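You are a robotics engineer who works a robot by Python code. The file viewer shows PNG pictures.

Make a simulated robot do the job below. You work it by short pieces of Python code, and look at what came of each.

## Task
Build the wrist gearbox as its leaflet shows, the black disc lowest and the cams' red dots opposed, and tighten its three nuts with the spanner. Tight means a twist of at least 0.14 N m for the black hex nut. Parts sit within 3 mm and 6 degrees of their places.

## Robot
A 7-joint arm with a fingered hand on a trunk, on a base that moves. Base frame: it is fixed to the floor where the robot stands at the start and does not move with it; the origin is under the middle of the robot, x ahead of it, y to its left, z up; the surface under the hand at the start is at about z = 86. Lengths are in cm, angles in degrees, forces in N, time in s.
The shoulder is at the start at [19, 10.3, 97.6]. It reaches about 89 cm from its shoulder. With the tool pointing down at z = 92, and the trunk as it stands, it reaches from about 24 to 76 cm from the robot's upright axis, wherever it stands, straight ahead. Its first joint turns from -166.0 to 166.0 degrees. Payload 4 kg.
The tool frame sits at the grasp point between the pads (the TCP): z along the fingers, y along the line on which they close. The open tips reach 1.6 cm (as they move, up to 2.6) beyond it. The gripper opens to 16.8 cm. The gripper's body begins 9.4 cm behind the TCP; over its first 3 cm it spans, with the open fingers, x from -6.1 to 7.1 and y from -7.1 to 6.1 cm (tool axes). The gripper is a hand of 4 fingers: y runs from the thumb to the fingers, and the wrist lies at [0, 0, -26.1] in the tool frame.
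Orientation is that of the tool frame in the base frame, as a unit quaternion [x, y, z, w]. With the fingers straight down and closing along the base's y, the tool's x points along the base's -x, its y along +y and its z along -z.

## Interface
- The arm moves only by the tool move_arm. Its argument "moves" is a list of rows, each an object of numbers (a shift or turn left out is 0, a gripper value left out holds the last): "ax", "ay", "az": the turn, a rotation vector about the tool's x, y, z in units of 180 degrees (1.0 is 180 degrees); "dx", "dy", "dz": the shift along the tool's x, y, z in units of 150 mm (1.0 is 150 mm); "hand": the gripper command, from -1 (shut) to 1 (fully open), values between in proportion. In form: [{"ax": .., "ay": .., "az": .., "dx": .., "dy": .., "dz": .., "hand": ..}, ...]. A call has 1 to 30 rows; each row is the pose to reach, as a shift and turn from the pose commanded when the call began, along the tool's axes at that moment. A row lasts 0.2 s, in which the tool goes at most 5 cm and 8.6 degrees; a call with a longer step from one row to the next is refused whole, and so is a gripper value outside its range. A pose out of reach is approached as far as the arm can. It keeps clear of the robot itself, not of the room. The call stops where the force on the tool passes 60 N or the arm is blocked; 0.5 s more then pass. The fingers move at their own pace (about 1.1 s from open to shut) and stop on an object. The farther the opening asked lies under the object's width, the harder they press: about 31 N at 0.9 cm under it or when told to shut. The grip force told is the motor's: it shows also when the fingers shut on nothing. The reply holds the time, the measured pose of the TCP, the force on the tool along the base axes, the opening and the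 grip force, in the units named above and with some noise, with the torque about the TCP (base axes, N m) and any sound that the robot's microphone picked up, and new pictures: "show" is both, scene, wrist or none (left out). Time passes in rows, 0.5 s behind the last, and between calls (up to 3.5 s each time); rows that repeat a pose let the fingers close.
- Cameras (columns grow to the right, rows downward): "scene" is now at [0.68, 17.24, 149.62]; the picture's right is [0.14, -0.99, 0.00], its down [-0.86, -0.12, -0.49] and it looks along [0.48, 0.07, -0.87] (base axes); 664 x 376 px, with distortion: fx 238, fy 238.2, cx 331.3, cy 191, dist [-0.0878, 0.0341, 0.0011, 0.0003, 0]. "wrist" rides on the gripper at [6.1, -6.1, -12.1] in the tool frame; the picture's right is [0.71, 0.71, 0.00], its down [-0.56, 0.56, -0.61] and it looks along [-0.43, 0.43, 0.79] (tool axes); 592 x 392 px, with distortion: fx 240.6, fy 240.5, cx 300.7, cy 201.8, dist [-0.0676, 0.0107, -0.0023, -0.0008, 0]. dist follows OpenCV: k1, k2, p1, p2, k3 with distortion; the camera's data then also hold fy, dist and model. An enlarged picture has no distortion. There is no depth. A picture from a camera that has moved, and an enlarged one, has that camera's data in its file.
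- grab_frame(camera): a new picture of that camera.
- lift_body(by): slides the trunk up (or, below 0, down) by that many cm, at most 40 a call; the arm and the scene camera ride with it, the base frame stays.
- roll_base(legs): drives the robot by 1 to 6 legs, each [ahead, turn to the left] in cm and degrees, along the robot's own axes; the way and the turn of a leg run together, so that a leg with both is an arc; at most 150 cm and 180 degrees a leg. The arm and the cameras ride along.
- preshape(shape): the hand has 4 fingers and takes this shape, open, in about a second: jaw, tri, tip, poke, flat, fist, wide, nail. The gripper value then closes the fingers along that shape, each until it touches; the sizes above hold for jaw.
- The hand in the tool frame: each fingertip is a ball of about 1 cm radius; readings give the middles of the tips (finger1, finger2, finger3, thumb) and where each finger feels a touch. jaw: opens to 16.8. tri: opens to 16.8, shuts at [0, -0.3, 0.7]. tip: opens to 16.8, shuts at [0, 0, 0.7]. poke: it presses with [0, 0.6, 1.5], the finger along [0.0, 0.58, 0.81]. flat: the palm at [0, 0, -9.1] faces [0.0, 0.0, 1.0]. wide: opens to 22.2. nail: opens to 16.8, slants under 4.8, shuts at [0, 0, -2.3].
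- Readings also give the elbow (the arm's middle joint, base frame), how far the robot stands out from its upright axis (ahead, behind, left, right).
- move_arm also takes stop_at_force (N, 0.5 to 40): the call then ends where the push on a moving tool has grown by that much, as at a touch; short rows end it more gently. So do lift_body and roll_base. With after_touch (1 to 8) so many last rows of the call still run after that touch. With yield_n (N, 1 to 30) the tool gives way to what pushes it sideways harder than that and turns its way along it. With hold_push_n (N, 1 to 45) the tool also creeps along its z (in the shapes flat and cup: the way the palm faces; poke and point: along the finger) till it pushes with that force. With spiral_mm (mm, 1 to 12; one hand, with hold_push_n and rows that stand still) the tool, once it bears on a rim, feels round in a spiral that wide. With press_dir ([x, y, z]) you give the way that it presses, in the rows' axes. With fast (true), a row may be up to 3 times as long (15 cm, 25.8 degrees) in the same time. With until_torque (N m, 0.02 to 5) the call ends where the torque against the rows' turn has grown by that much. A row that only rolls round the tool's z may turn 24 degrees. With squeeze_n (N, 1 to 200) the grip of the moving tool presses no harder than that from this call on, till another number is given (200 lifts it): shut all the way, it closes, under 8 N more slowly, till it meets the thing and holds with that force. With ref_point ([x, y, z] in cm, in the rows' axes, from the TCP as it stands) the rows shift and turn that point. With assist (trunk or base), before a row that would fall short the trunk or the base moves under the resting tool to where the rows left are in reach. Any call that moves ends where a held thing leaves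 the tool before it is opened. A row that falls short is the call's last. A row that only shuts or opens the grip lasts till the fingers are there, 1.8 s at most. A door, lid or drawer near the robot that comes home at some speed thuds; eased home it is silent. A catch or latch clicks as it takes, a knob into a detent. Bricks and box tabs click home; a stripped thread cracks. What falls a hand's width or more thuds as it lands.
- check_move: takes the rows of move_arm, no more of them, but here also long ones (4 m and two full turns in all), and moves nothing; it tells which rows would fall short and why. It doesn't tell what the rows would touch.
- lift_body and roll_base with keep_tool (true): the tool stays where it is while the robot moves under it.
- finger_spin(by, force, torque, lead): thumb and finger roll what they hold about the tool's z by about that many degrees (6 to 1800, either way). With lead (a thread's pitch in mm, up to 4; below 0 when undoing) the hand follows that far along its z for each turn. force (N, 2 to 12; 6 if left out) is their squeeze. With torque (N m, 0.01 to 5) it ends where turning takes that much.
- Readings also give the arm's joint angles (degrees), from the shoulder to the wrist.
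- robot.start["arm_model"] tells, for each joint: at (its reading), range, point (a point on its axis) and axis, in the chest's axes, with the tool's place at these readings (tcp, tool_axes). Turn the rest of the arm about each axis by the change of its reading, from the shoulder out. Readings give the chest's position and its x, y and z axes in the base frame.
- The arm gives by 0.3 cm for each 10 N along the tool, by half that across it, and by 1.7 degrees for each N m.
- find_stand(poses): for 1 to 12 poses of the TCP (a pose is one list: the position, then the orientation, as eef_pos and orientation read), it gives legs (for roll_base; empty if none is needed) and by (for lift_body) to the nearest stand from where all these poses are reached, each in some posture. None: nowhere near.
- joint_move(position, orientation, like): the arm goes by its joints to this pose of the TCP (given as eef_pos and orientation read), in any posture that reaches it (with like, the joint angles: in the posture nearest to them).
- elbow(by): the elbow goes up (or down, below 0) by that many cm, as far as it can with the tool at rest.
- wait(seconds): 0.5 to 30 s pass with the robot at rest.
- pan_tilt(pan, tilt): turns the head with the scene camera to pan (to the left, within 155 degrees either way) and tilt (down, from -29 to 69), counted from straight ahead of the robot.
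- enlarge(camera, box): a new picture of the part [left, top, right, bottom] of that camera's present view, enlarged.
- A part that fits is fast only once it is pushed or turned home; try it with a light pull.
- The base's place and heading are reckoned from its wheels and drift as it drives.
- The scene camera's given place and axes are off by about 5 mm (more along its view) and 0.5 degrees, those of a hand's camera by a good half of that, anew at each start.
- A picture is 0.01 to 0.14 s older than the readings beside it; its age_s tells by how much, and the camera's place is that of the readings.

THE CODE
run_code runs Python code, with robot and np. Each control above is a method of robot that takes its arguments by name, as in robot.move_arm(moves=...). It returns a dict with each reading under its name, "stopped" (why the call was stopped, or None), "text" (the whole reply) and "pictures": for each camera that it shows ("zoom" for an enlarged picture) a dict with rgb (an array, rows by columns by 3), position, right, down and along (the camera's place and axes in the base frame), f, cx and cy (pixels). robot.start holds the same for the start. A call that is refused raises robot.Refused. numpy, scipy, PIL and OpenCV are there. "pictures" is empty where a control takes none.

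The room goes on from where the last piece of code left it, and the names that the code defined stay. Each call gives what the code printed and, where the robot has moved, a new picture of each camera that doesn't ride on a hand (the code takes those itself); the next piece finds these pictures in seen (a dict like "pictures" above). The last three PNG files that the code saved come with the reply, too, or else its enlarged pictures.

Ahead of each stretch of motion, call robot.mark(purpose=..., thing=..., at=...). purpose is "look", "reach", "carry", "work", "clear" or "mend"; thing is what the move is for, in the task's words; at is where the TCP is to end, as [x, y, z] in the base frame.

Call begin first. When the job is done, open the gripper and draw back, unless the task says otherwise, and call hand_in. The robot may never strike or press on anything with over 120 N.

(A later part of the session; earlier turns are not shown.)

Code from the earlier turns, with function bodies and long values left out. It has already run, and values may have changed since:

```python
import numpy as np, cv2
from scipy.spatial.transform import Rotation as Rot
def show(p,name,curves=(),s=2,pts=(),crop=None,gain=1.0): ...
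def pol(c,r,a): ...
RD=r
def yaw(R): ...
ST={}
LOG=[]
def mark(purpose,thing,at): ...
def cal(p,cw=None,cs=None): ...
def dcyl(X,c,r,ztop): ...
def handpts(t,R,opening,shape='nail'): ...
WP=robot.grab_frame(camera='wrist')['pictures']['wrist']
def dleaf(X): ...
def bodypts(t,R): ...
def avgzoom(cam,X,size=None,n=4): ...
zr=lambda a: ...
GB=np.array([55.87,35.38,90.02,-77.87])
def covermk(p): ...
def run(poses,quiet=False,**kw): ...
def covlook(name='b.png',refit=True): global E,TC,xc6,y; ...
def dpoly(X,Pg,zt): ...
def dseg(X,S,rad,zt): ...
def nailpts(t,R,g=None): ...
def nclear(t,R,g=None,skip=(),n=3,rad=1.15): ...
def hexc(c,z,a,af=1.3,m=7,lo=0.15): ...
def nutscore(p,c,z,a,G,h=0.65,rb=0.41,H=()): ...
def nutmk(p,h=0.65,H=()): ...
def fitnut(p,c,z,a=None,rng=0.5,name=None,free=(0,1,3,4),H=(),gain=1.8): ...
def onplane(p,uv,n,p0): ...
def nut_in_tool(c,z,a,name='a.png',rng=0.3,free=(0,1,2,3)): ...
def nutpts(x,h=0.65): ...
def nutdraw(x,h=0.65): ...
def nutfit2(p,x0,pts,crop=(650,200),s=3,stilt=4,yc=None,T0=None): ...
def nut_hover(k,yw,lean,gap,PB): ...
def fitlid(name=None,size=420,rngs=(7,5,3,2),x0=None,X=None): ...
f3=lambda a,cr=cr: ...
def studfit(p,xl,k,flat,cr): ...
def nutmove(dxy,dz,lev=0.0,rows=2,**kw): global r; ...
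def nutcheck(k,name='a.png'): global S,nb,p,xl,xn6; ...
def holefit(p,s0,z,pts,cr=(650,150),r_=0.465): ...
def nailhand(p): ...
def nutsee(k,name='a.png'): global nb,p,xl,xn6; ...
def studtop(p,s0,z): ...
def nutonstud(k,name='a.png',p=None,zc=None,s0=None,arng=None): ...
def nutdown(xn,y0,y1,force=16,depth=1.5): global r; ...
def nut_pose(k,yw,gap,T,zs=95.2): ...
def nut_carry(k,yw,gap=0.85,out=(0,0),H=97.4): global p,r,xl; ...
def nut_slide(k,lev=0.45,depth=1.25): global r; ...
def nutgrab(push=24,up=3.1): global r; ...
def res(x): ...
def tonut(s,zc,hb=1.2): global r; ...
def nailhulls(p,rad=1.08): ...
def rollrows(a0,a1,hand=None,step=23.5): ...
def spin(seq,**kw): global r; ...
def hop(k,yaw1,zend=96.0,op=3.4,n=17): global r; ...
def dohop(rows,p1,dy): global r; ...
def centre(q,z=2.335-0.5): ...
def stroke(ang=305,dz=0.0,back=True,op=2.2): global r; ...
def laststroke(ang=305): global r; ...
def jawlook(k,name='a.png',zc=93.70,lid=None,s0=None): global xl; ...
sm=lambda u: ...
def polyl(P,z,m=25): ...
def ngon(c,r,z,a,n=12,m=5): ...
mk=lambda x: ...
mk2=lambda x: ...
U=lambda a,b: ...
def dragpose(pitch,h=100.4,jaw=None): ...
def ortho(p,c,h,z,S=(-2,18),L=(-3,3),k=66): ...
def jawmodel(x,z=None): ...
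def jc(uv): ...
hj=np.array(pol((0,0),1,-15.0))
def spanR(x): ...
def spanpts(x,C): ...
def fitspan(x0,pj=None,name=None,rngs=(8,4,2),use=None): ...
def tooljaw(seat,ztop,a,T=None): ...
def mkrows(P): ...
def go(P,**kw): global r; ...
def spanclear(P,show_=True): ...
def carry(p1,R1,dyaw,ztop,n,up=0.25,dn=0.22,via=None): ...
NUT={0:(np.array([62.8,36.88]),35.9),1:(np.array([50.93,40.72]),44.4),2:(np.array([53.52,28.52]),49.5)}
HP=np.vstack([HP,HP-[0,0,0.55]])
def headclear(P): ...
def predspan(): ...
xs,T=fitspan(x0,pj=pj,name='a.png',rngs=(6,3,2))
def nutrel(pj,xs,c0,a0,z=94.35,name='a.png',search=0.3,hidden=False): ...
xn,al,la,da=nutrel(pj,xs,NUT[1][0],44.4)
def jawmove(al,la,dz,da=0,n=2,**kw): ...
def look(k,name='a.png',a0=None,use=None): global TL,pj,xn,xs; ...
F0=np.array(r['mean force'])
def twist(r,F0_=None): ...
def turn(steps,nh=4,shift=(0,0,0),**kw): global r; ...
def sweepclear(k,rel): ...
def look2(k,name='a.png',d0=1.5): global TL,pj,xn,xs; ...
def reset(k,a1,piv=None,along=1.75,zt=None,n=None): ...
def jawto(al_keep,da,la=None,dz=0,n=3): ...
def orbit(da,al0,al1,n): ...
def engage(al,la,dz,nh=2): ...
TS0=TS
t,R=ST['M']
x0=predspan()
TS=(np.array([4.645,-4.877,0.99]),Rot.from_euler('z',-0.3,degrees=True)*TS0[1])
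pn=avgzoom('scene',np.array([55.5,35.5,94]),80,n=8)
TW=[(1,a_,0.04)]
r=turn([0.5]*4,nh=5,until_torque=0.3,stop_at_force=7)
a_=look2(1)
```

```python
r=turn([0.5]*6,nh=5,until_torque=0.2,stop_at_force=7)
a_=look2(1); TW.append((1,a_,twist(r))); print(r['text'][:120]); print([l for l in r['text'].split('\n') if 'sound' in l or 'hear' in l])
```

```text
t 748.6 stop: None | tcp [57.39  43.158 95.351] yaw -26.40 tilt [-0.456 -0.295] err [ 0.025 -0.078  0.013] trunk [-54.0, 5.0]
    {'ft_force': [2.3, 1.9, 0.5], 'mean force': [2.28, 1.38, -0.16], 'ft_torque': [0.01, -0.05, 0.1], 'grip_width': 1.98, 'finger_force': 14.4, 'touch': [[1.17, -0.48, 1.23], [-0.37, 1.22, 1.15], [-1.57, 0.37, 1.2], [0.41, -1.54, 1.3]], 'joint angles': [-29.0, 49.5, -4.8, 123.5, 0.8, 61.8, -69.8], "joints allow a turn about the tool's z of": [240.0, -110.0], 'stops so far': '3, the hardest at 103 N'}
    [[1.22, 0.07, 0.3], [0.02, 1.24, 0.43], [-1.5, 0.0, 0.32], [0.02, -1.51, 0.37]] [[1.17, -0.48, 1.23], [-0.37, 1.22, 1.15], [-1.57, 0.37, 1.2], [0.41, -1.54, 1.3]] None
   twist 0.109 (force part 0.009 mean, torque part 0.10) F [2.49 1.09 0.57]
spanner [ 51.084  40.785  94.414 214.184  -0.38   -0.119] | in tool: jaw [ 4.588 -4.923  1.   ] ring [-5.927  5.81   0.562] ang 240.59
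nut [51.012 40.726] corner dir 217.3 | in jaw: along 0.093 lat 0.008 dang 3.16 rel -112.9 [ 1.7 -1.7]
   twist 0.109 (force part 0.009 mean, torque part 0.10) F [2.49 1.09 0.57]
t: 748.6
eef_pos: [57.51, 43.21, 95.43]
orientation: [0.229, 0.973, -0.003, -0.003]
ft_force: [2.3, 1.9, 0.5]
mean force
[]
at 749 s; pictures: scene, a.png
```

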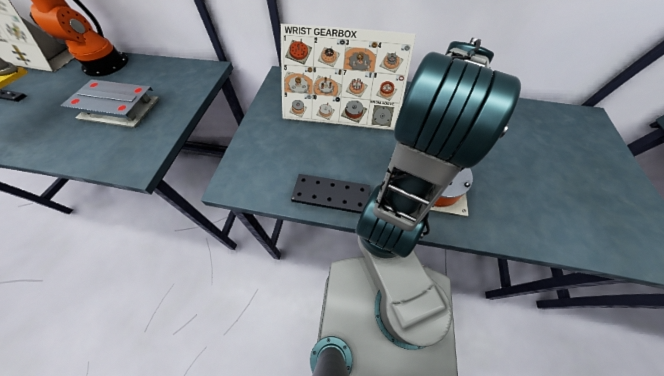

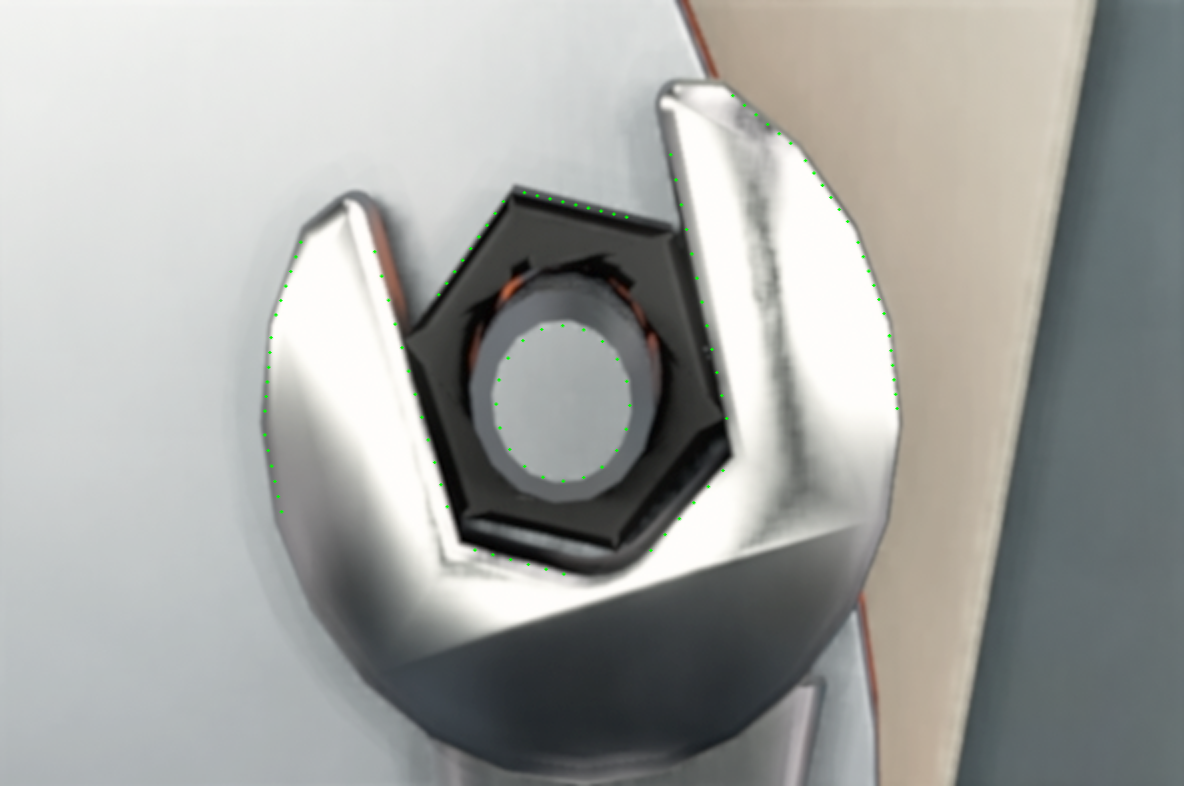

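```python
for i in range(4):
    g_=robot.grab_frame(camera='wrist'); print([ (k,g_[k]) for k in g_ if k in('t','ft_force','ft_torque')],list(g_.keys()) if i==0 else '')
```

```text
[] ['stopped', 'text', 'taken', 'pictures']
[] 
[] 
[]
at 749 s; pictures: none, as the robot has not moved
```

```python
def meas(n=4,s=0.5):
    o=[]
    for i in range(n):
        w=robot.wait(seconds=s); t,R=ST['M']; rr=(-R.apply(look2.c))[:2]/100; F=np.array(w.get('mean force',w['ft_force']))-F0; m=rr[0]*F[1]-rr[1]*F[0]; o.append((m,w['ft_torque'][2])); print('   t',w['t'],'F',F,'tq',w['ft_torque'],'twist %.3f'%(m+w['ft_torque'][2]))
    meas.w=w; o=np.array(o); print('   mean twist %.3f +- %.3f'%(o.sum(1).mean(),o.sum(1).std(ddof=1)/n**.5)); return o.sum(1).mean()
meas(4); print(meas.w['text'][:330])
# unloaded readings with the spanner in hand
U_=[l[0] for l in LOG if l[0].get('t') in(673.5,679.4,680.5,708.8,712.4,713.3,727.0,727.8)]; print(np.mean([u['ft_force'] for u in U_],0),np.std([u['ft_force'] for u in U_],0),np.mean([u['ft_torque'] for u in U_],0),np.std([u['ft_torque'] for u in U_],0))
```

```text
t 749.1 F [2.24 1.59 0.9 ] tq [0.0, 0.02, 0.02] twist 0.067
   t 749.6 F [2.47 1.42 0.96] tq [-0.03, 0.01, 0.11] twist 0.140
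   t 750.1 F [2.72 0.63 1.02] tq [-0.01, 0.01, 0.09] twist 0.064
   t 750.6 F [2.4  0.7  0.43] tq [-0.03, -0.01, 0.1] twist 0.086
   mean twist 0.089 +- 0.018
t: 750.6
eef_pos: [57.51, 43.2, 95.43]
orientation: [0.23, 0.973, -0.003, -0.002]
ft_force: [1.5, 0.7, -0.9]
mean force: [2.19, 0.99, -0.3]
ft_torque: [-0.03, -0.01, 0.1]
grip_width: 1.98
finger_force: 14.3
shape: jaw
fingertips: [[1.22, 0.07, 0.3], [0.02, 1.24, 0.43], [-1.5, 0.0, 0.32], [0.02, -1.51, 0.37]]
touch: [[1.25, -0.43
[-0.038  0.137 -0.75 ] [0.548 0.374 0.439] [-0.001  0.014  0.004] [0.015 0.03  0.021]
at 751 s; pictures: scene
```

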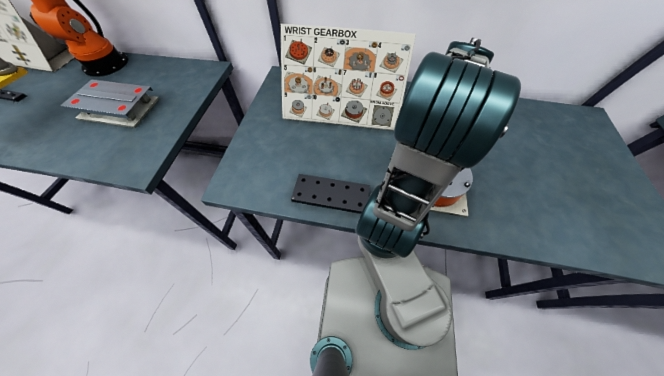

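```python
F0=np.array([-0.08,0.15,-0.75])
r=turn([0.6]+[1.0]*9+[0.4],nh=3,shift=(0.05,0.02,0),until_torque=0.16,stop_at_force=7)
a_=look2(1); m=meas(2); TW.append((1,a_,m))
```

```text
t 753.7 stop: stopped in row 9: the torque grew by the amount asked; the commanded pose is now the measured one | tcp [57.708 42.447 95.277] yaw -32.65 tilt [-0.472 -0.131] err [-0.029  0.336 -0.061] trunk [-54.0, 5.0]
    {'ft_force': [0.1, 1.0, -0.5], 'ft_torque': [0.0, 0.0, 0.07], 'grip_width': 1.98, 'finger_force': 14.2, 'touch': [[1.3, -0.37, 1.22], [-0.38, 1.24, 1.22], [-1.49, 0.41, 1.24], [0.46, -1.45, 1.28]], 'joint angles': [-28.5, 50.5, -4.3, 122.9, 0.3, 61.9, -64.6], "joints allow a turn about the tool's z of": [240.0, -120.0], 'stops so far': '3, the hardest at 103 N', 'stopped in row 9': 'the torque grew by the amount asked; the commanded pose is now the measured one'}
   resync cmd [57.623 42.559 95.313] yaw -32.67 tilt [-0.431 -0.035] meas-cmd [ 0.084 -0.112 -0.037]
    [[1.22, 0.07, 0.3], [0.02, 1.24, 0.43], [-1.5, 0.0, 0.32], [0.02, -1.51, 0.37]] [[1.3, -0.37, 1.22], [-0.38, 1.24, 1.22], [-1.49, 0.41, 1.24], [0.46, -1.45, 1.28]] None
   twist 0.123 (force part 0.053, torque part 0.07) F [0.18 0.85 0.25]
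spanner [ 51.182  40.765  94.315 208.038  -0.536  -0.116] | in tool: jaw [ 4.582 -4.931  1.02 ] ring [-5.913  5.82   0.551] ang 240.69
nut [51.091 40.706] corner dir 211.5 | in jaw: along 0.108 lat 0.010 dang 3.44 rel -119.1 [ 0.8 -2.1]
   t 754.2 F [-0.58  0.35 -0.14] tq [-0.02, 0.0, 0.09] twist 0.123
   t 754.7 F [-0.32  0.03  0.18] tq [-0.06, 0.03, 0.12] twist 0.128
   mean twist 0.125 +- 0.002
at 755 s; pictures: scene, a.png
```

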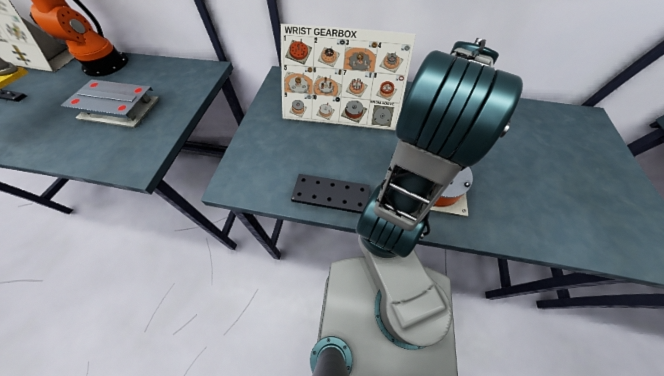

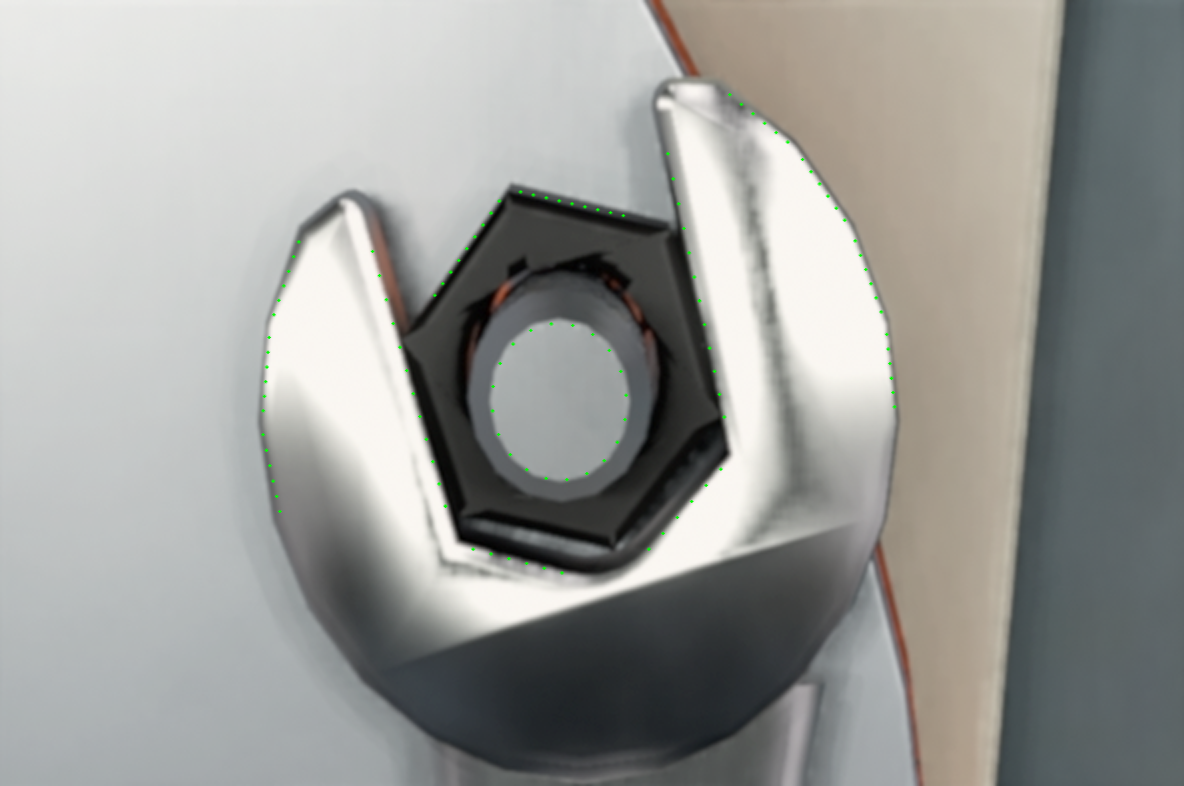

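```python
r=turn([0.5]*4,nh=3,until_torque=0.3,stop_at_force=7)
m=meas(2); a_=look2(1); TW.append((1,a_,m))
```

```text
t 756.6 stop: None | tcp [57.809 42.238 95.344] yaw -34.59 tilt [-0.122  0.092] err [ 0.129 -0.089  0.031] trunk [-54.0, 5.0]
    {'ft_force': [-1.1, 0.0, -0.6], 'mean force': [-1.55, 0.13, -0.72], 'ft_torque': [-0.03, 0.03, 0.23], 'grip_width': 1.98, 'finger_force': 14.0, 'touch': [[1.17, -0.44, 1.24], [-0.36, 1.18, 1.26], [-1.56, 0.34, 1.17], [0.42, -1.48, 1.32]], 'joint angles': [-28.4, 50.9, -4.4, 123.0, 0.1, 61.6, -63.1], "joints allow a turn about the tool's z of": [240.0, -120.0], 'stops so far': '3, the hardest at 103 N'}
    [[1.22, 0.07, 0.3], [0.02, 1.24, 0.43], [-1.5, 0.0, 0.32], [0.02, -1.51, 0.37]] [[1.17, -0.44, 1.24], [-0.36, 1.18, 1.26], [-1.56, 0.34, 1.17], [0.42, -1.48, 1.32]] None
   twist 0.251 (force part 0.021 mean, torque part 0.23) F [-1.47 -0.02  0.03]
   t 757.1 F [-1.46 -0.57  0.02] tq [-0.01, -0.01, 0.17] twist 0.154
   t 757.6 F [-1.43 -0.59 -0.17] tq [-0.03, 0.02, 0.13] twist 0.112
   mean twist 0.133 +- 0.021
spanner [ 51.238  40.764  94.335 206.174  -0.954  -0.273] | in tool: jaw [ 4.571 -4.944  1.021] ring [-5.91   5.82   0.544] ang 240.77
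nut [51.146 40.71 ] corner dir 209.0 | in jaw: along 0.106 lat 0.009 dang 2.86 rel -121.0 [ 0.6 -1. ]
at 758 s; pictures: scene, a.png
```

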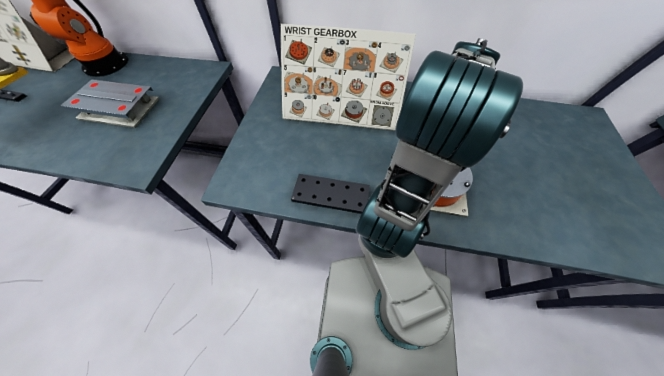

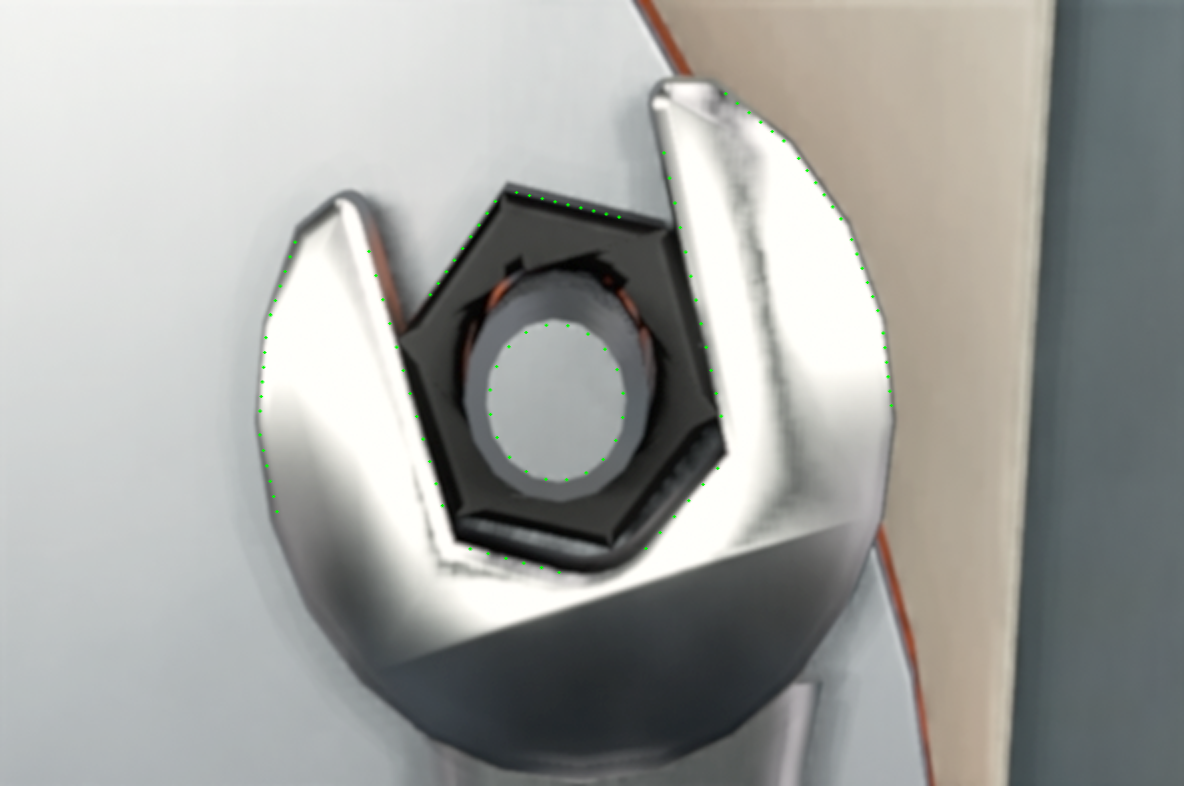

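```python
r=turn([0.5]+[0.8]*7,nh=2,shift=(-0.03,0,0),until_torque=0.28,stop_at_force=7)
m=meas(2); a_=look2(1); TW.append((1,a_,m))
```

```text
t 760.6 stop: None | tcp [57.829 41.534 95.327] yaw -40.67 tilt [-0.487  0.012] err [ 0.055 -0.076  0.014] trunk [-54.0, 5.0]
    {'ft_force': [-1.5, 1.3, -1.0], 'mean force': [-1.83, 1.84, -0.03], 'ft_torque': [-0.02, 0.07, 0.15], 'grip_width': 1.98, 'finger_force': 14.2, 'touch': [[1.2, -0.41, 1.16], [-0.45, 1.25, 1.2], [-1.47, 0.42, 1.19], [0.44, -1.49, 1.28]], 'joint angles': [-28.0, 51.8, -3.8, 122.4, 0.1, 61.8, -58.3], "joints allow a turn about the tool's z of": [230.0, -120.0], 'stops so far': '3, the hardest at 103 N'}
    [[1.22, 0.07, 0.3], [0.02, 1.24, 0.43], [-1.5, 0.0, 0.32], [0.02, -1.51, 0.37]] [[1.2, -0.41, 1.16], [-0.45, 1.25, 1.2], [-1.47, 0.42, 1.19], [0.44, -1.49, 1.28]] None
   twist 0.279 (force part 0.129 mean, torque part 0.15) F [-1.75  1.69  0.72]
   t 761.2 F [-1.55  1.13  0.48] tq [0.01, 0.05, 0.11] twist 0.199
   t 761.7 F [-1.62  0.59  0.32] tq [0.01, 0.06, 0.13] twist 0.183
   mean twist 0.191 +- 0.008
spanner [ 51.134  40.747  94.367 200.168  -0.536  -0.19 ] | in tool: jaw [ 4.56  -4.955  1.017] ring [-5.908  5.823  0.549] ang 240.84
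nut [51.042 40.701] corner dir 203.2 | in jaw: along 0.102 lat 0.011 dang 3.02 rel -127.0 [ 2.3 -3.3]
at 762 s; pictures: scene, a.png
```

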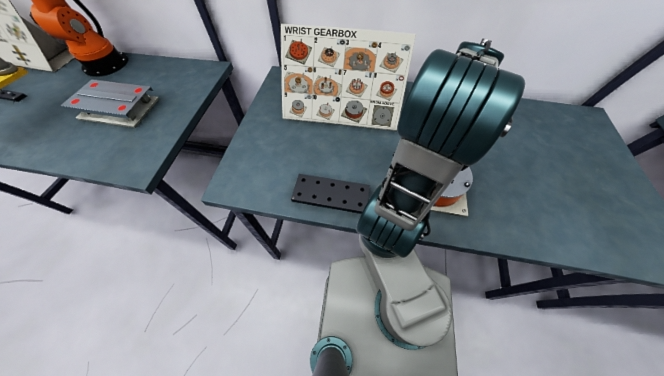

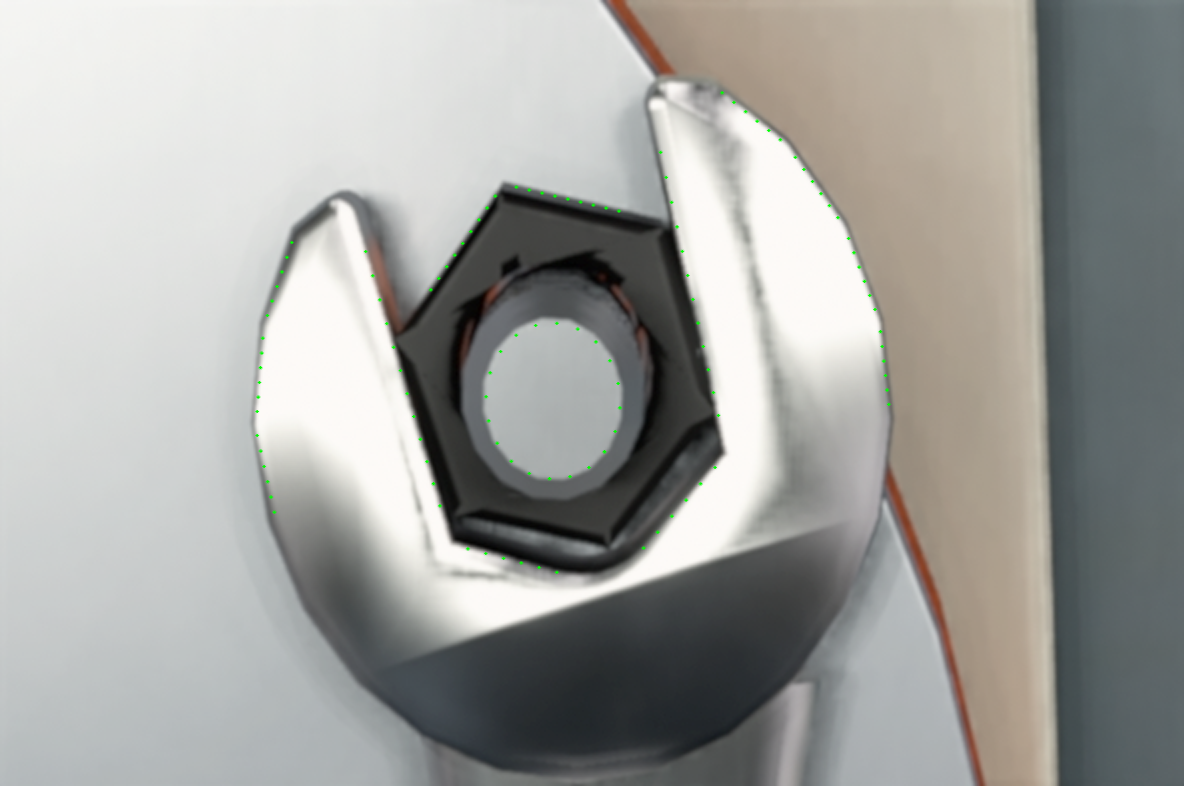

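```python
TS=(np.array([4.58,-4.935,1.0]),Rot.from_euler('z',-1.05,degrees=True)*TS0[1])
def leave(back=2.2,up=1.7):
    R0_=ST['CR']; c=look2.c; piv=ST['CP']+R0_.apply(c); mk=lambda d,z:(piv+[0,0,z]-(zr(d)*R0_).apply(c),zr(d)*R0_,None)
    return [mk(back*0.85,0.0),mk(back,0.3),mk(back,0.9),mk(back+1.0,up)]
def transfer(k,a,dyaw_sign=1,along=1.95,ztop=97.7,zt=94.47,dn=0.3,n=None,off=(0.0,0.0),via=None):
    P=leave(); p0,R0_,_=P[-1]; p1,R1=tooljaw(NUT[k][0]+off-along*np.array(pol((0,0),1,a)),zt,a); dy=(yaw(R1)-yaw(R0_))%360-(360 if dyaw_sign<0 else 0)
    rest=(R1*(zr(dy)*R0_).inv()).as_rotvec(); n=n or int(np.ceil(abs(dy)/8.3+1.4)); w=np.ones(n); w[0]=0.7; w[-1]=0.15; w[-2]=0.55
    for i,u in enumerate(np.cumsum(w)/w.sum()):
        v=sm(u*0.5+0.25); v=(v-sm(0.25))/(sm(0.75)-sm(0.25)); xy=p0[:2]+(p1[:2]-p0[:2])*v+(0 if via is None else np.array(via)*4*v*(1-v)); z=p0[2]+(ztop-p0[2])*sm((i+1)/2.)+(p1[2]-ztop)*sm(((i+1)/n-1+dn)/dn)
        P.append((np.r_[xy,z],Rot.from_rotvec(rest*u)*zr(dy*u)*R0_,None))
    return P
def allc(P):
    o=[]
    for t,R,_ in P:
        S=t+R.apply(TS[0]+TS[1].apply(np.vstack([HP,np.c_[np.outer(np.linspace(-1.5,-15,28),hj)+0.75*np.array([hj[1],-hj[0]]),np.full(28,-0.6)],np.c_[np.outer(np.linspace(-1.5,-15,28),hj)-0.75*np.array([hj[1],-hj[0]]),np.full(28,-0.6)]]))); X=handpts(t,R,-0.08,'jaw'); Bp,rb=bodypts(t,R)
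        d=dict(sboss=dcyl(S,GB[:2],2.0,95.55).min(),hboss=dcyl(X,GB[:2],2.0,95.55).min()-1.2,leaf=min(dleaf(S).min()-0.5,dleaf(X).min()-1.2,(dleaf(Bp)-rb).min()),sh=np.linalg.norm(S[:,:2]-[27.9,47.7],axis=1).min())
        for k in range(3): d['snut%d'%k]=min(dcyl(S,NUT[k][0],0.75,94.37).min(),dcyl(S,NUT[k][0],0.4,95.2).min()); d['hnut%d'%k]=dcyl(X,NUT[k][0],0.6,95.2).min()-1.2
        o.append(d)
    print({k:(round(float(min(d[k] for d in o[3:])),2),3+int(np.argmin([d[k] for d in o[3:]]))) for k in o[0]})
P=transfer(0,305.9,zt=94.62); print(len(P),P[-1][0],yaw(P[-1][1]),[round(float(q[0][2]),2) for q in P]); allc(P); print(robot.check_move(moves=mkrows(P))['text'])
```

```text
18 [59.083 44.695 95.528] 65.27765618090484 [95.31, 95.61, 96.21, 97.01, 97.36, 97.7, 97.7, 97.7, 97.7, 97.7, 97.7, 97.7, 97.7, 97.69, 97.27, 96.54, 95.84, 95.53]
{'sboss': (0.65, 8), 'hboss': (2.28, 3), 'leaf': (12.73, 7), 'sh': (22.78, 3), 'snut0': (0.33, 16), 'hnut0': (3.66, 3), 'snut1': (0.34, 3), 'hnut1': (4.17, 3), 'snut2': (7.46, 9), 'hnut2': (9.4, 3)}
every row is in reach
fingertips at the last pose, as now bent (base frame): [[58.7, 43.5, 95.2], [58.1, 45.1, 95.2], [59.8, 46.0, 95.2], [60.6, 44.0, 95.2]]
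at 762 s; pictures: scene
```

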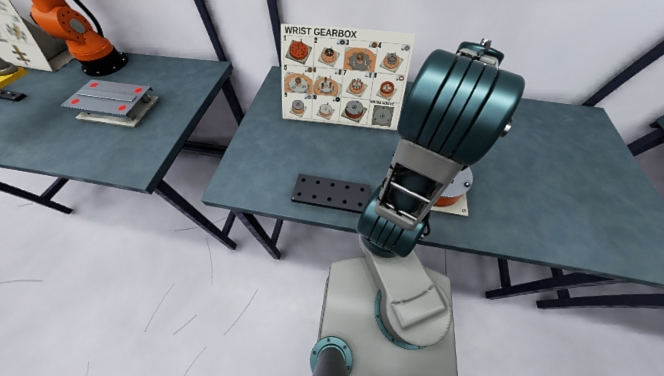

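```python
mark('carry','spanner',P[-1][0]); r=go(P)
look.k=None; al,la,da=look(0); show(cal(WP),'b.png')
xq=xs.copy(); TS=TL
```

```text
t 765.6 stop: None | tcp [59.227 44.58  95.545] yaw 65.34 tilt [ 0.308 -0.564] err [ 0.143 -0.116  0.017] trunk [-54.0, 5.0]
    {'ft_force': [-0.2, -1.1, -1.4], 'ft_torque': [0.04, 0.04, -0.02], 'grip_width': 1.98, 'finger_force': 14.2, 'touch': [[1.24, -0.38, 1.34], [-0.36, 1.23, 1.18], [-1.51, 0.49, 1.24], [0.41, -1.5, 1.29]], 'joint angles': [-17.5, 29.3, -6.6, 124.9, 1.2, 61.4, -153.3], "joints allow a turn about the tool's z of": [330.0, -20.0], 'stops so far': '3, the hardest at 103 N'}
    [[1.22, 0.07, 0.3], [0.02, 1.24, 0.43], [-1.5, 0.0, 0.32], [0.02, -1.51, 0.37]] [[1.24, -0.38, 1.34], [-0.36, 1.23, 1.18], [-1.51, 0.49, 1.24], [0.41, -1.5, 1.29]]
spanner [ 61.81   38.333  94.691 306.087  -0.106  -0.206] | in tool: jaw [ 4.593 -4.946  0.929] ring [-5.893  5.816  0.534] ang 240.75
nut [62.816 36.841 94.35  36.04 ] flat dir 36.0 | in jaw: along 1.798 lat -0.065 dang -0.05 head underside over cover 0.44
at 766 s; pictures: scene, a.png, b.png
```

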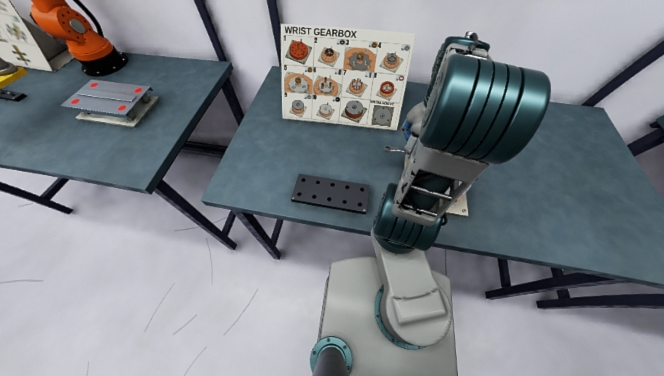

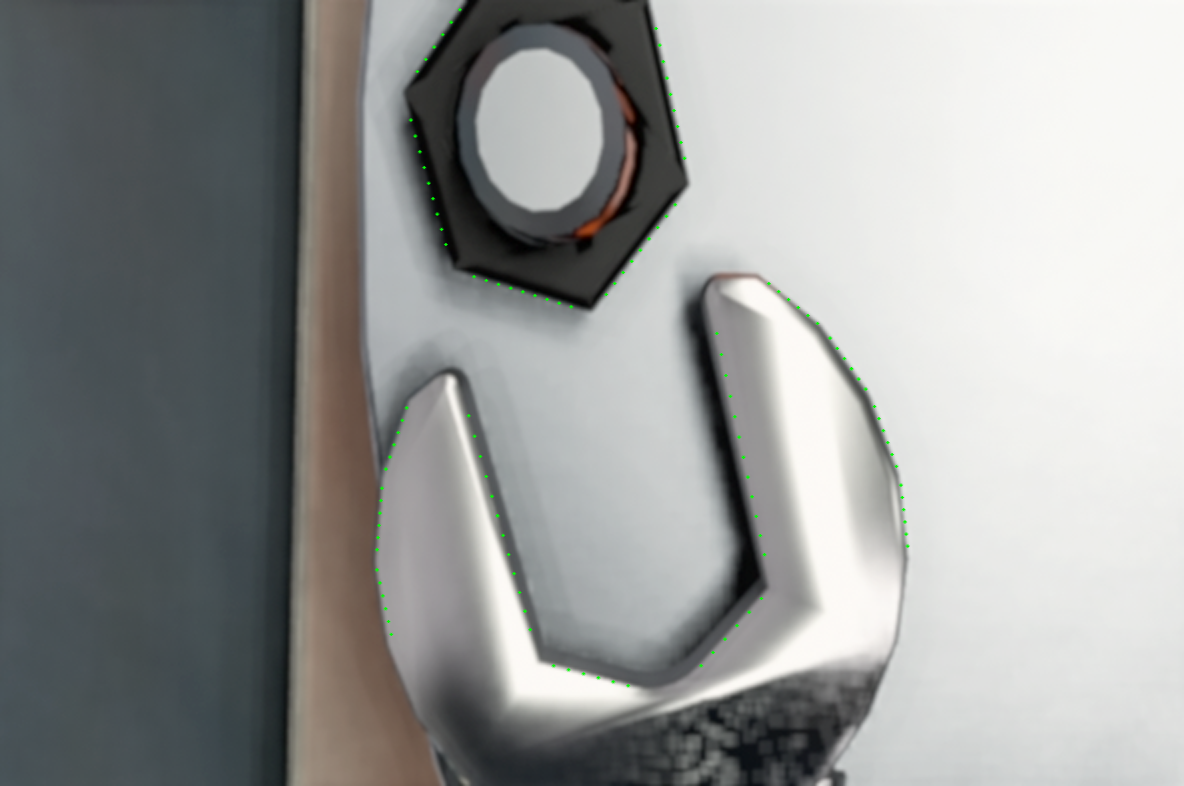

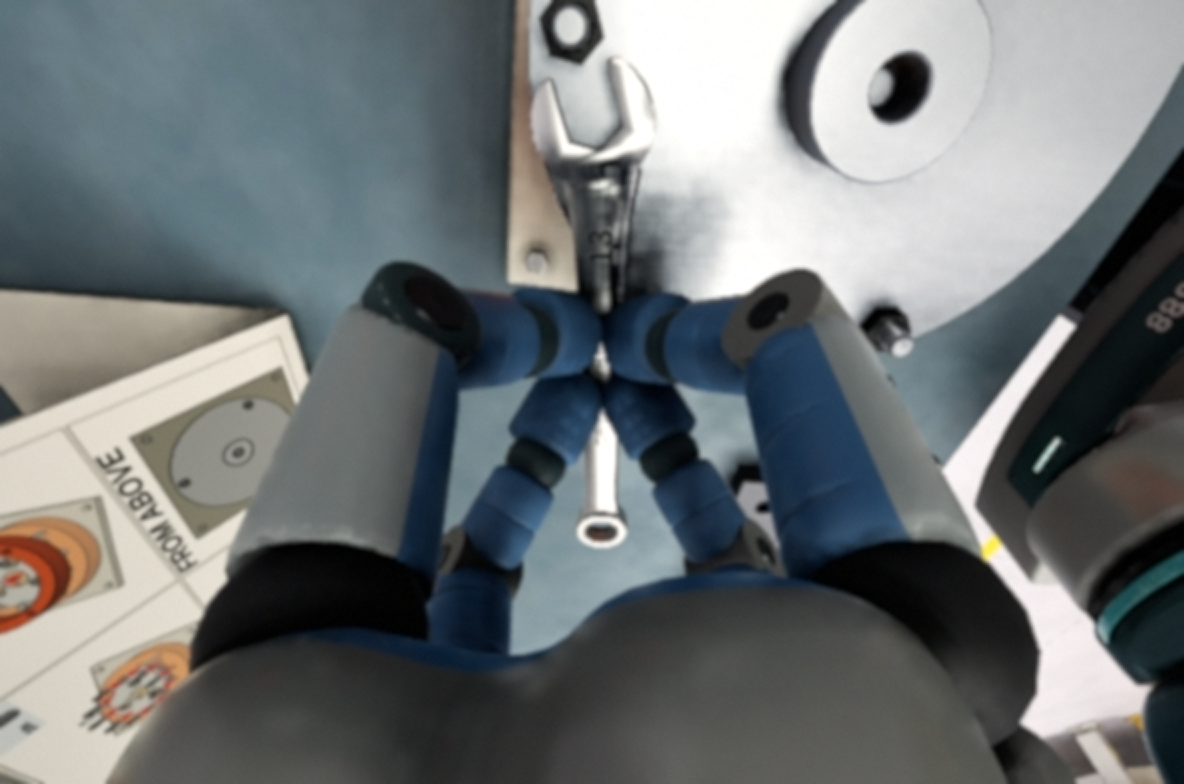

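```python
TS=(np.r_[TL[0][:2],0.99],TL[1])
mark('carry','spanner',ST['CP']+[0.15,-0.3,-0.2]); jawmove(al-1.48,la,-0.2,n=2); al,la,da=look(0)
pq=avgzoom('wrist',np.r_[NUT[1][0],94.3],60,n=6); show(pq,'b.png',gain=1.8)
```

```text
t 766.3 stop: None | tcp [59.261 44.39  95.39 ] yaw 65.19 tilt [ 0.371 -0.508] err [ 0.043 -0.01   0.062] trunk [-54.0, 5.0]
    {'ft_force': [0.2, 0.2, -0.4], 'ft_torque': [0.03, 0.0, 0.02], 'grip_width': 1.98, 'finger_force': 14.2, 'touch': [[1.21, -0.36, 1.14], [-0.37, 1.21, 1.19], [-1.47, 0.38, 1.21], [0.39, -1.43, 1.35]], 'joint angles': [-17.1, 29.3, -6.3, 125.0, 1.2, 61.0, -153.5], "joints allow a turn about the tool's z of": [330.0, -20.0], 'stops so far': '3, the hardest at 103 N'}
    [[1.22, 0.07, 0.3], [0.02, 1.24, 0.43], [-1.5, 0.0, 0.32], [0.02, -1.51, 0.37]] [[1.21, -0.36, 1.14], [-0.37, 1.21, 1.19], [-1.47, 0.38, 1.21], [0.39, -1.43, 1.35]]
spanner [ 61.842  38.131  94.6   305.977   0.087  -0.208] | in tool: jaw [ 4.594 -4.961  0.862] ring [-5.886  5.81   0.526] ang 240.79
nut [62.683 36.931 94.35  35.932] flat dir 35.9 | in jaw: along 1.465 lat -0.024 dang -0.05 head underside over cover 0.35
at 766 s; pictures: scene, a.png, b.png
```

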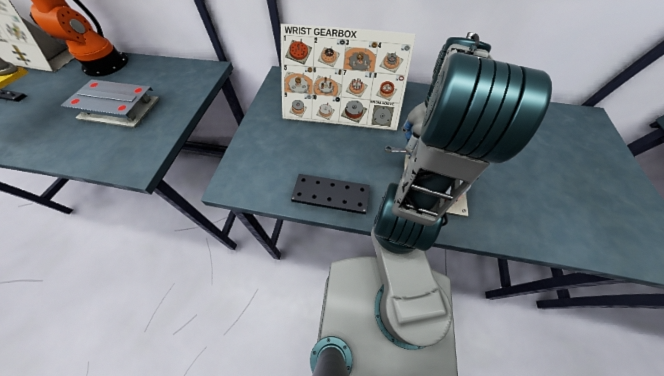

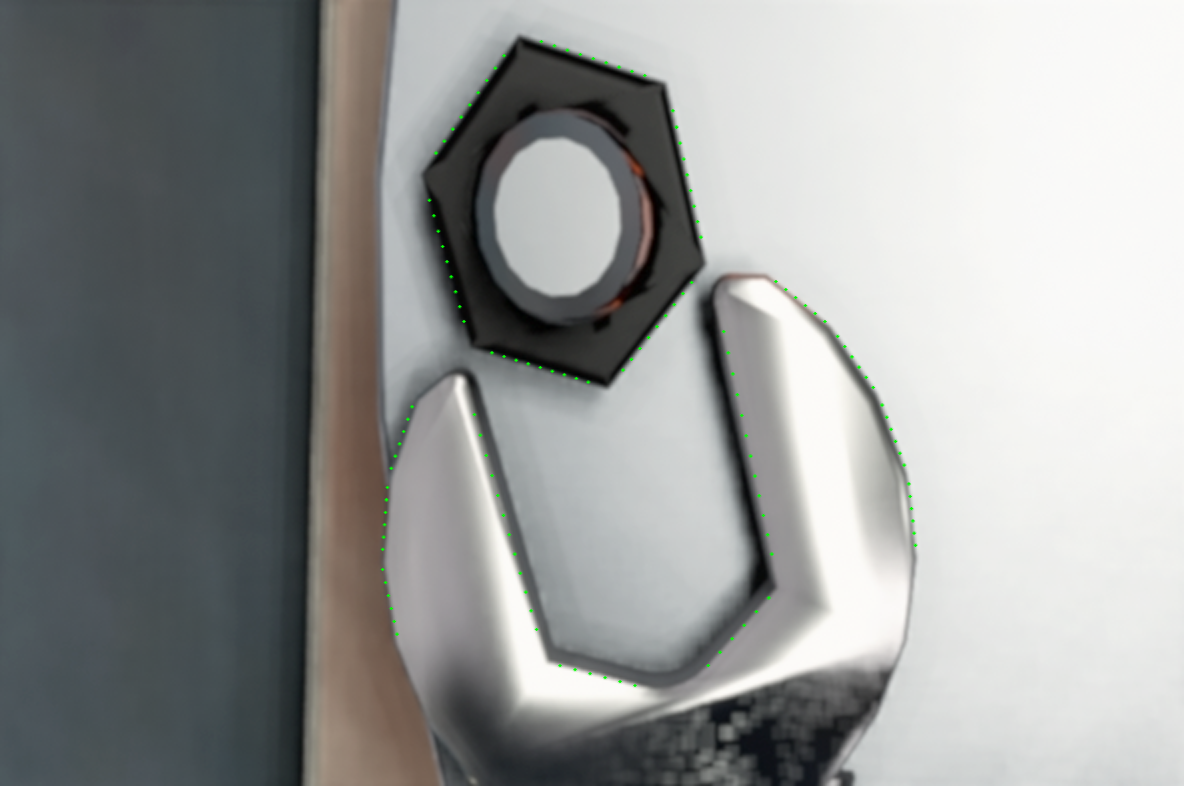

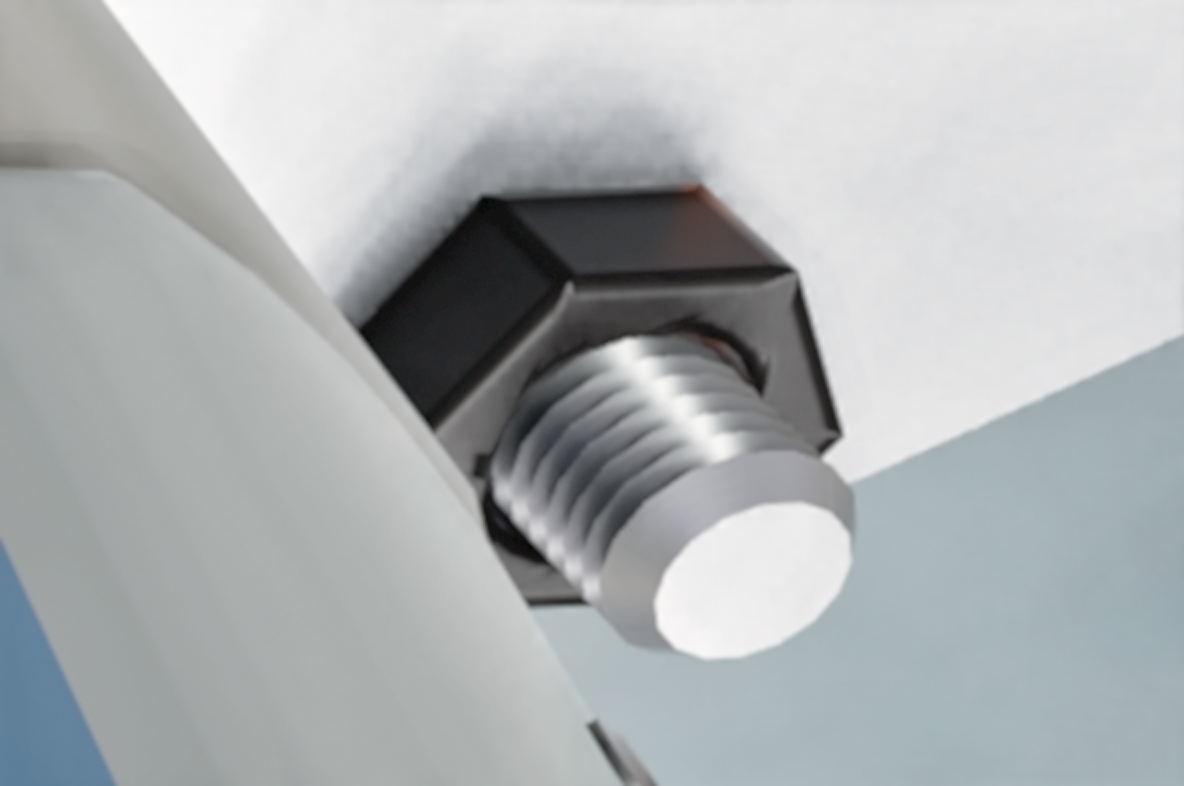

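```python
r=engage(al+0.02,-0.02,-0.06,nh=0); a_=look2(0); twist(r)
```

```text
t 767.9 stop: None | tcp [60.078 43.174 95.223] yaw 65.21 tilt [ 0.323 -0.574] err [ 0.068 -0.101 -0.045] trunk [-54.0, 5.0]
    {'ft_force': [-0.4, 0.3, -0.9], 'ft_torque': [0.0, -0.02, 0.01], 'grip_width': 1.98, 'finger_force': 14.2, 'touch': [[1.23, -0.37, 1.31], [-0.39, 1.18, 1.12], [-1.55, 0.38, 1.17], [0.43, -1.47, 1.25]], 'joint angles': [-15.4, 29.2, -5.2, 124.0, 1.1, 60.9, -155.1], "joints allow a turn about the tool's z of": [340.0, -20.0], 'stops so far': '3, the hardest at 103 N'}
    [[1.22, 0.07, 0.3], [0.02, 1.24, 0.43], [-1.5, 0.0, 0.32], [0.02, -1.51, 0.37]] [[1.23, -0.37, 1.31], [-0.39, 1.18, 1.12], [-1.55, 0.38, 1.17], [0.43, -1.47, 1.25]]
spanner [ 62.642  36.924  94.373 305.943  -0.056  -0.172] | in tool: jaw [ 4.593 -4.94   0.927] ring [-5.896  5.819  0.541] ang 240.73
nut [62.718 36.88 ] corner dir 305.9 | in jaw: along 0.080 lat 0.036 dang -0.03 rel 98.8 [ 1.8 -3.2]
   twist 0.026 (force part 0.016, torque part 0.01) F [-0.32  0.15 -0.15]
at 768 s; pictures: scene, a.png
```

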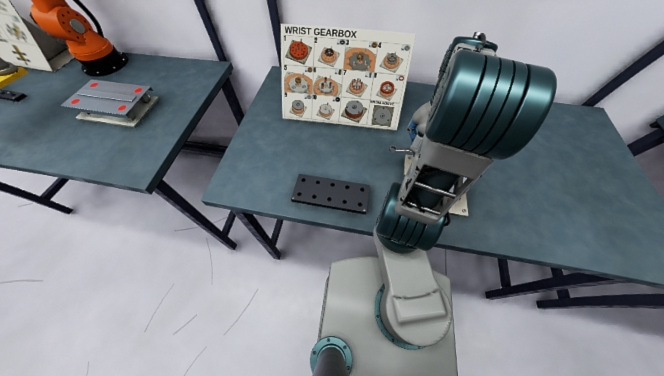

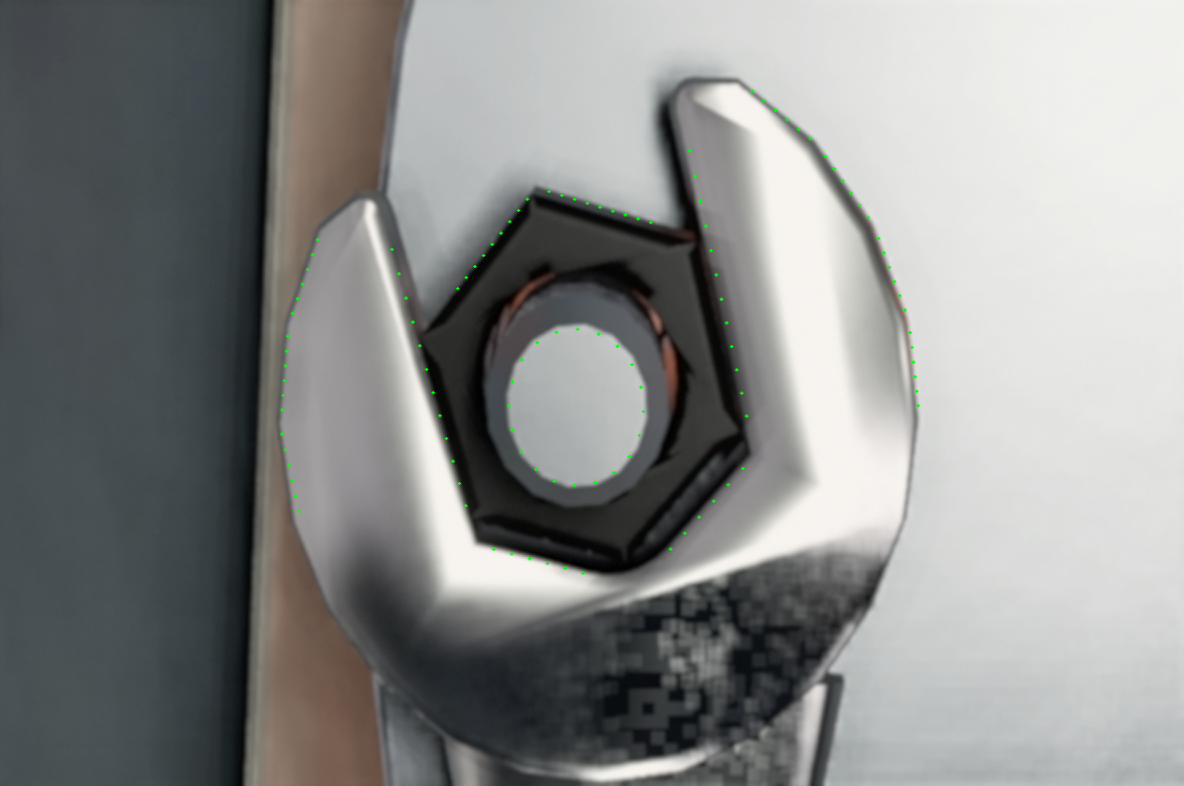

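```python
def relnow(k): return (xs[3]-195-GB[3]-90-120*k+180)%360-180
def sweep(k,deg,step=3.4,tq=0.14,zt=95.32,nh=0,name='a.png'):
    global a_
    deg=min(deg,relnow(k)+133.5); n=int(np.ceil(deg/step+0.9)); w=np.ones(n); w[0]=0.45; w[-1]=0.5; F=np.array(RD.get('mean force',RD['ft_force']))-F0
    ea=np.array(pol((0,0),1,xs[3])); al=(xn[:2]-xs[:2])@ea; sh=np.r_[np.clip(0.035*F[:2],-0.12,0.12)+np.clip(al-0.13,-0.06,0.08)*ea,np.clip(zt-ST['M'][0][2],-0.08,0.08)]
    look2.c=look2.c*np.array([1.007,1.007,1]); r=turn(list(deg*w/w.sum()),nh=nh,shift=sh,until_torque=tq,stop_at_force=7); a_=look2(k,name); return r
r=sweep(0,80,name='b.png')
if not r['stopped']: r=sweep(0,70)
```

```text
t 773.6 stop: stopped in row 17: the torque grew by the amount asked; the commanded pose is now the measured one | tcp [65.917 43.067 95.374] yaw 15.75 tilt [-0.274 -0.662] err [-2.497  2.357  0.026] trunk [-54.1, 4.9]
    {'ft_force': [1.0, 0.2, -0.9], 'ft_torque': [0.01, -0.01, 0.01], 'grip_width': 1.98, 'finger_force': 14.1, 'touch': [[1.26, -0.43, 1.18], [-0.32, 1.19, 1.17], [-1.47, 0.38, 1.25], [0.45, -1.49, 1.22]], 'joint angles': [-20.1, 36.0, 9.0, 107.5, 1.7, 63.8, -108.1], "joints allow a turn about the tool's z of": [280.0, -70.0], 'stops so far': '3, the hardest at 103 N', 'stopped in row 17': 'the torque grew by the amount asked; the commanded pose is now the measured one'}
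   resync cmd [65.792 42.985 95.323] yaw 15.46 tilt [-0.279 -0.711] meas-cmd [0.125 0.082 0.05 ]
    [[1.22, 0.07, 0.3], [0.02, 1.24, 0.43], [-1.5, 0.0, 0.32], [0.0, -1.48, 0.51]] [[1.26, -0.43, 1.18], [-0.32, 1.19, 1.17], [-1.47, 0.38, 1.25], [0.45, -1.49, 1.22]] None
   twist -0.055 (force part -0.065, torque part 0.01) F [ 1.08  0.05 -0.15]
spanner [ 62.866  37.054  94.453 256.66   -0.263  -0.231] | in tool: jaw [ 4.561 -4.95   1.005] ring [-5.893  5.841  0.549] ang 240.91
nut [62.861 36.974] corner dir 257.7 | in jaw: along 0.079 lat 0.014 dang 1.01 rel 49.5 [ 1.2 -1.1]
at 774 s; pictures: scene, b.png
```

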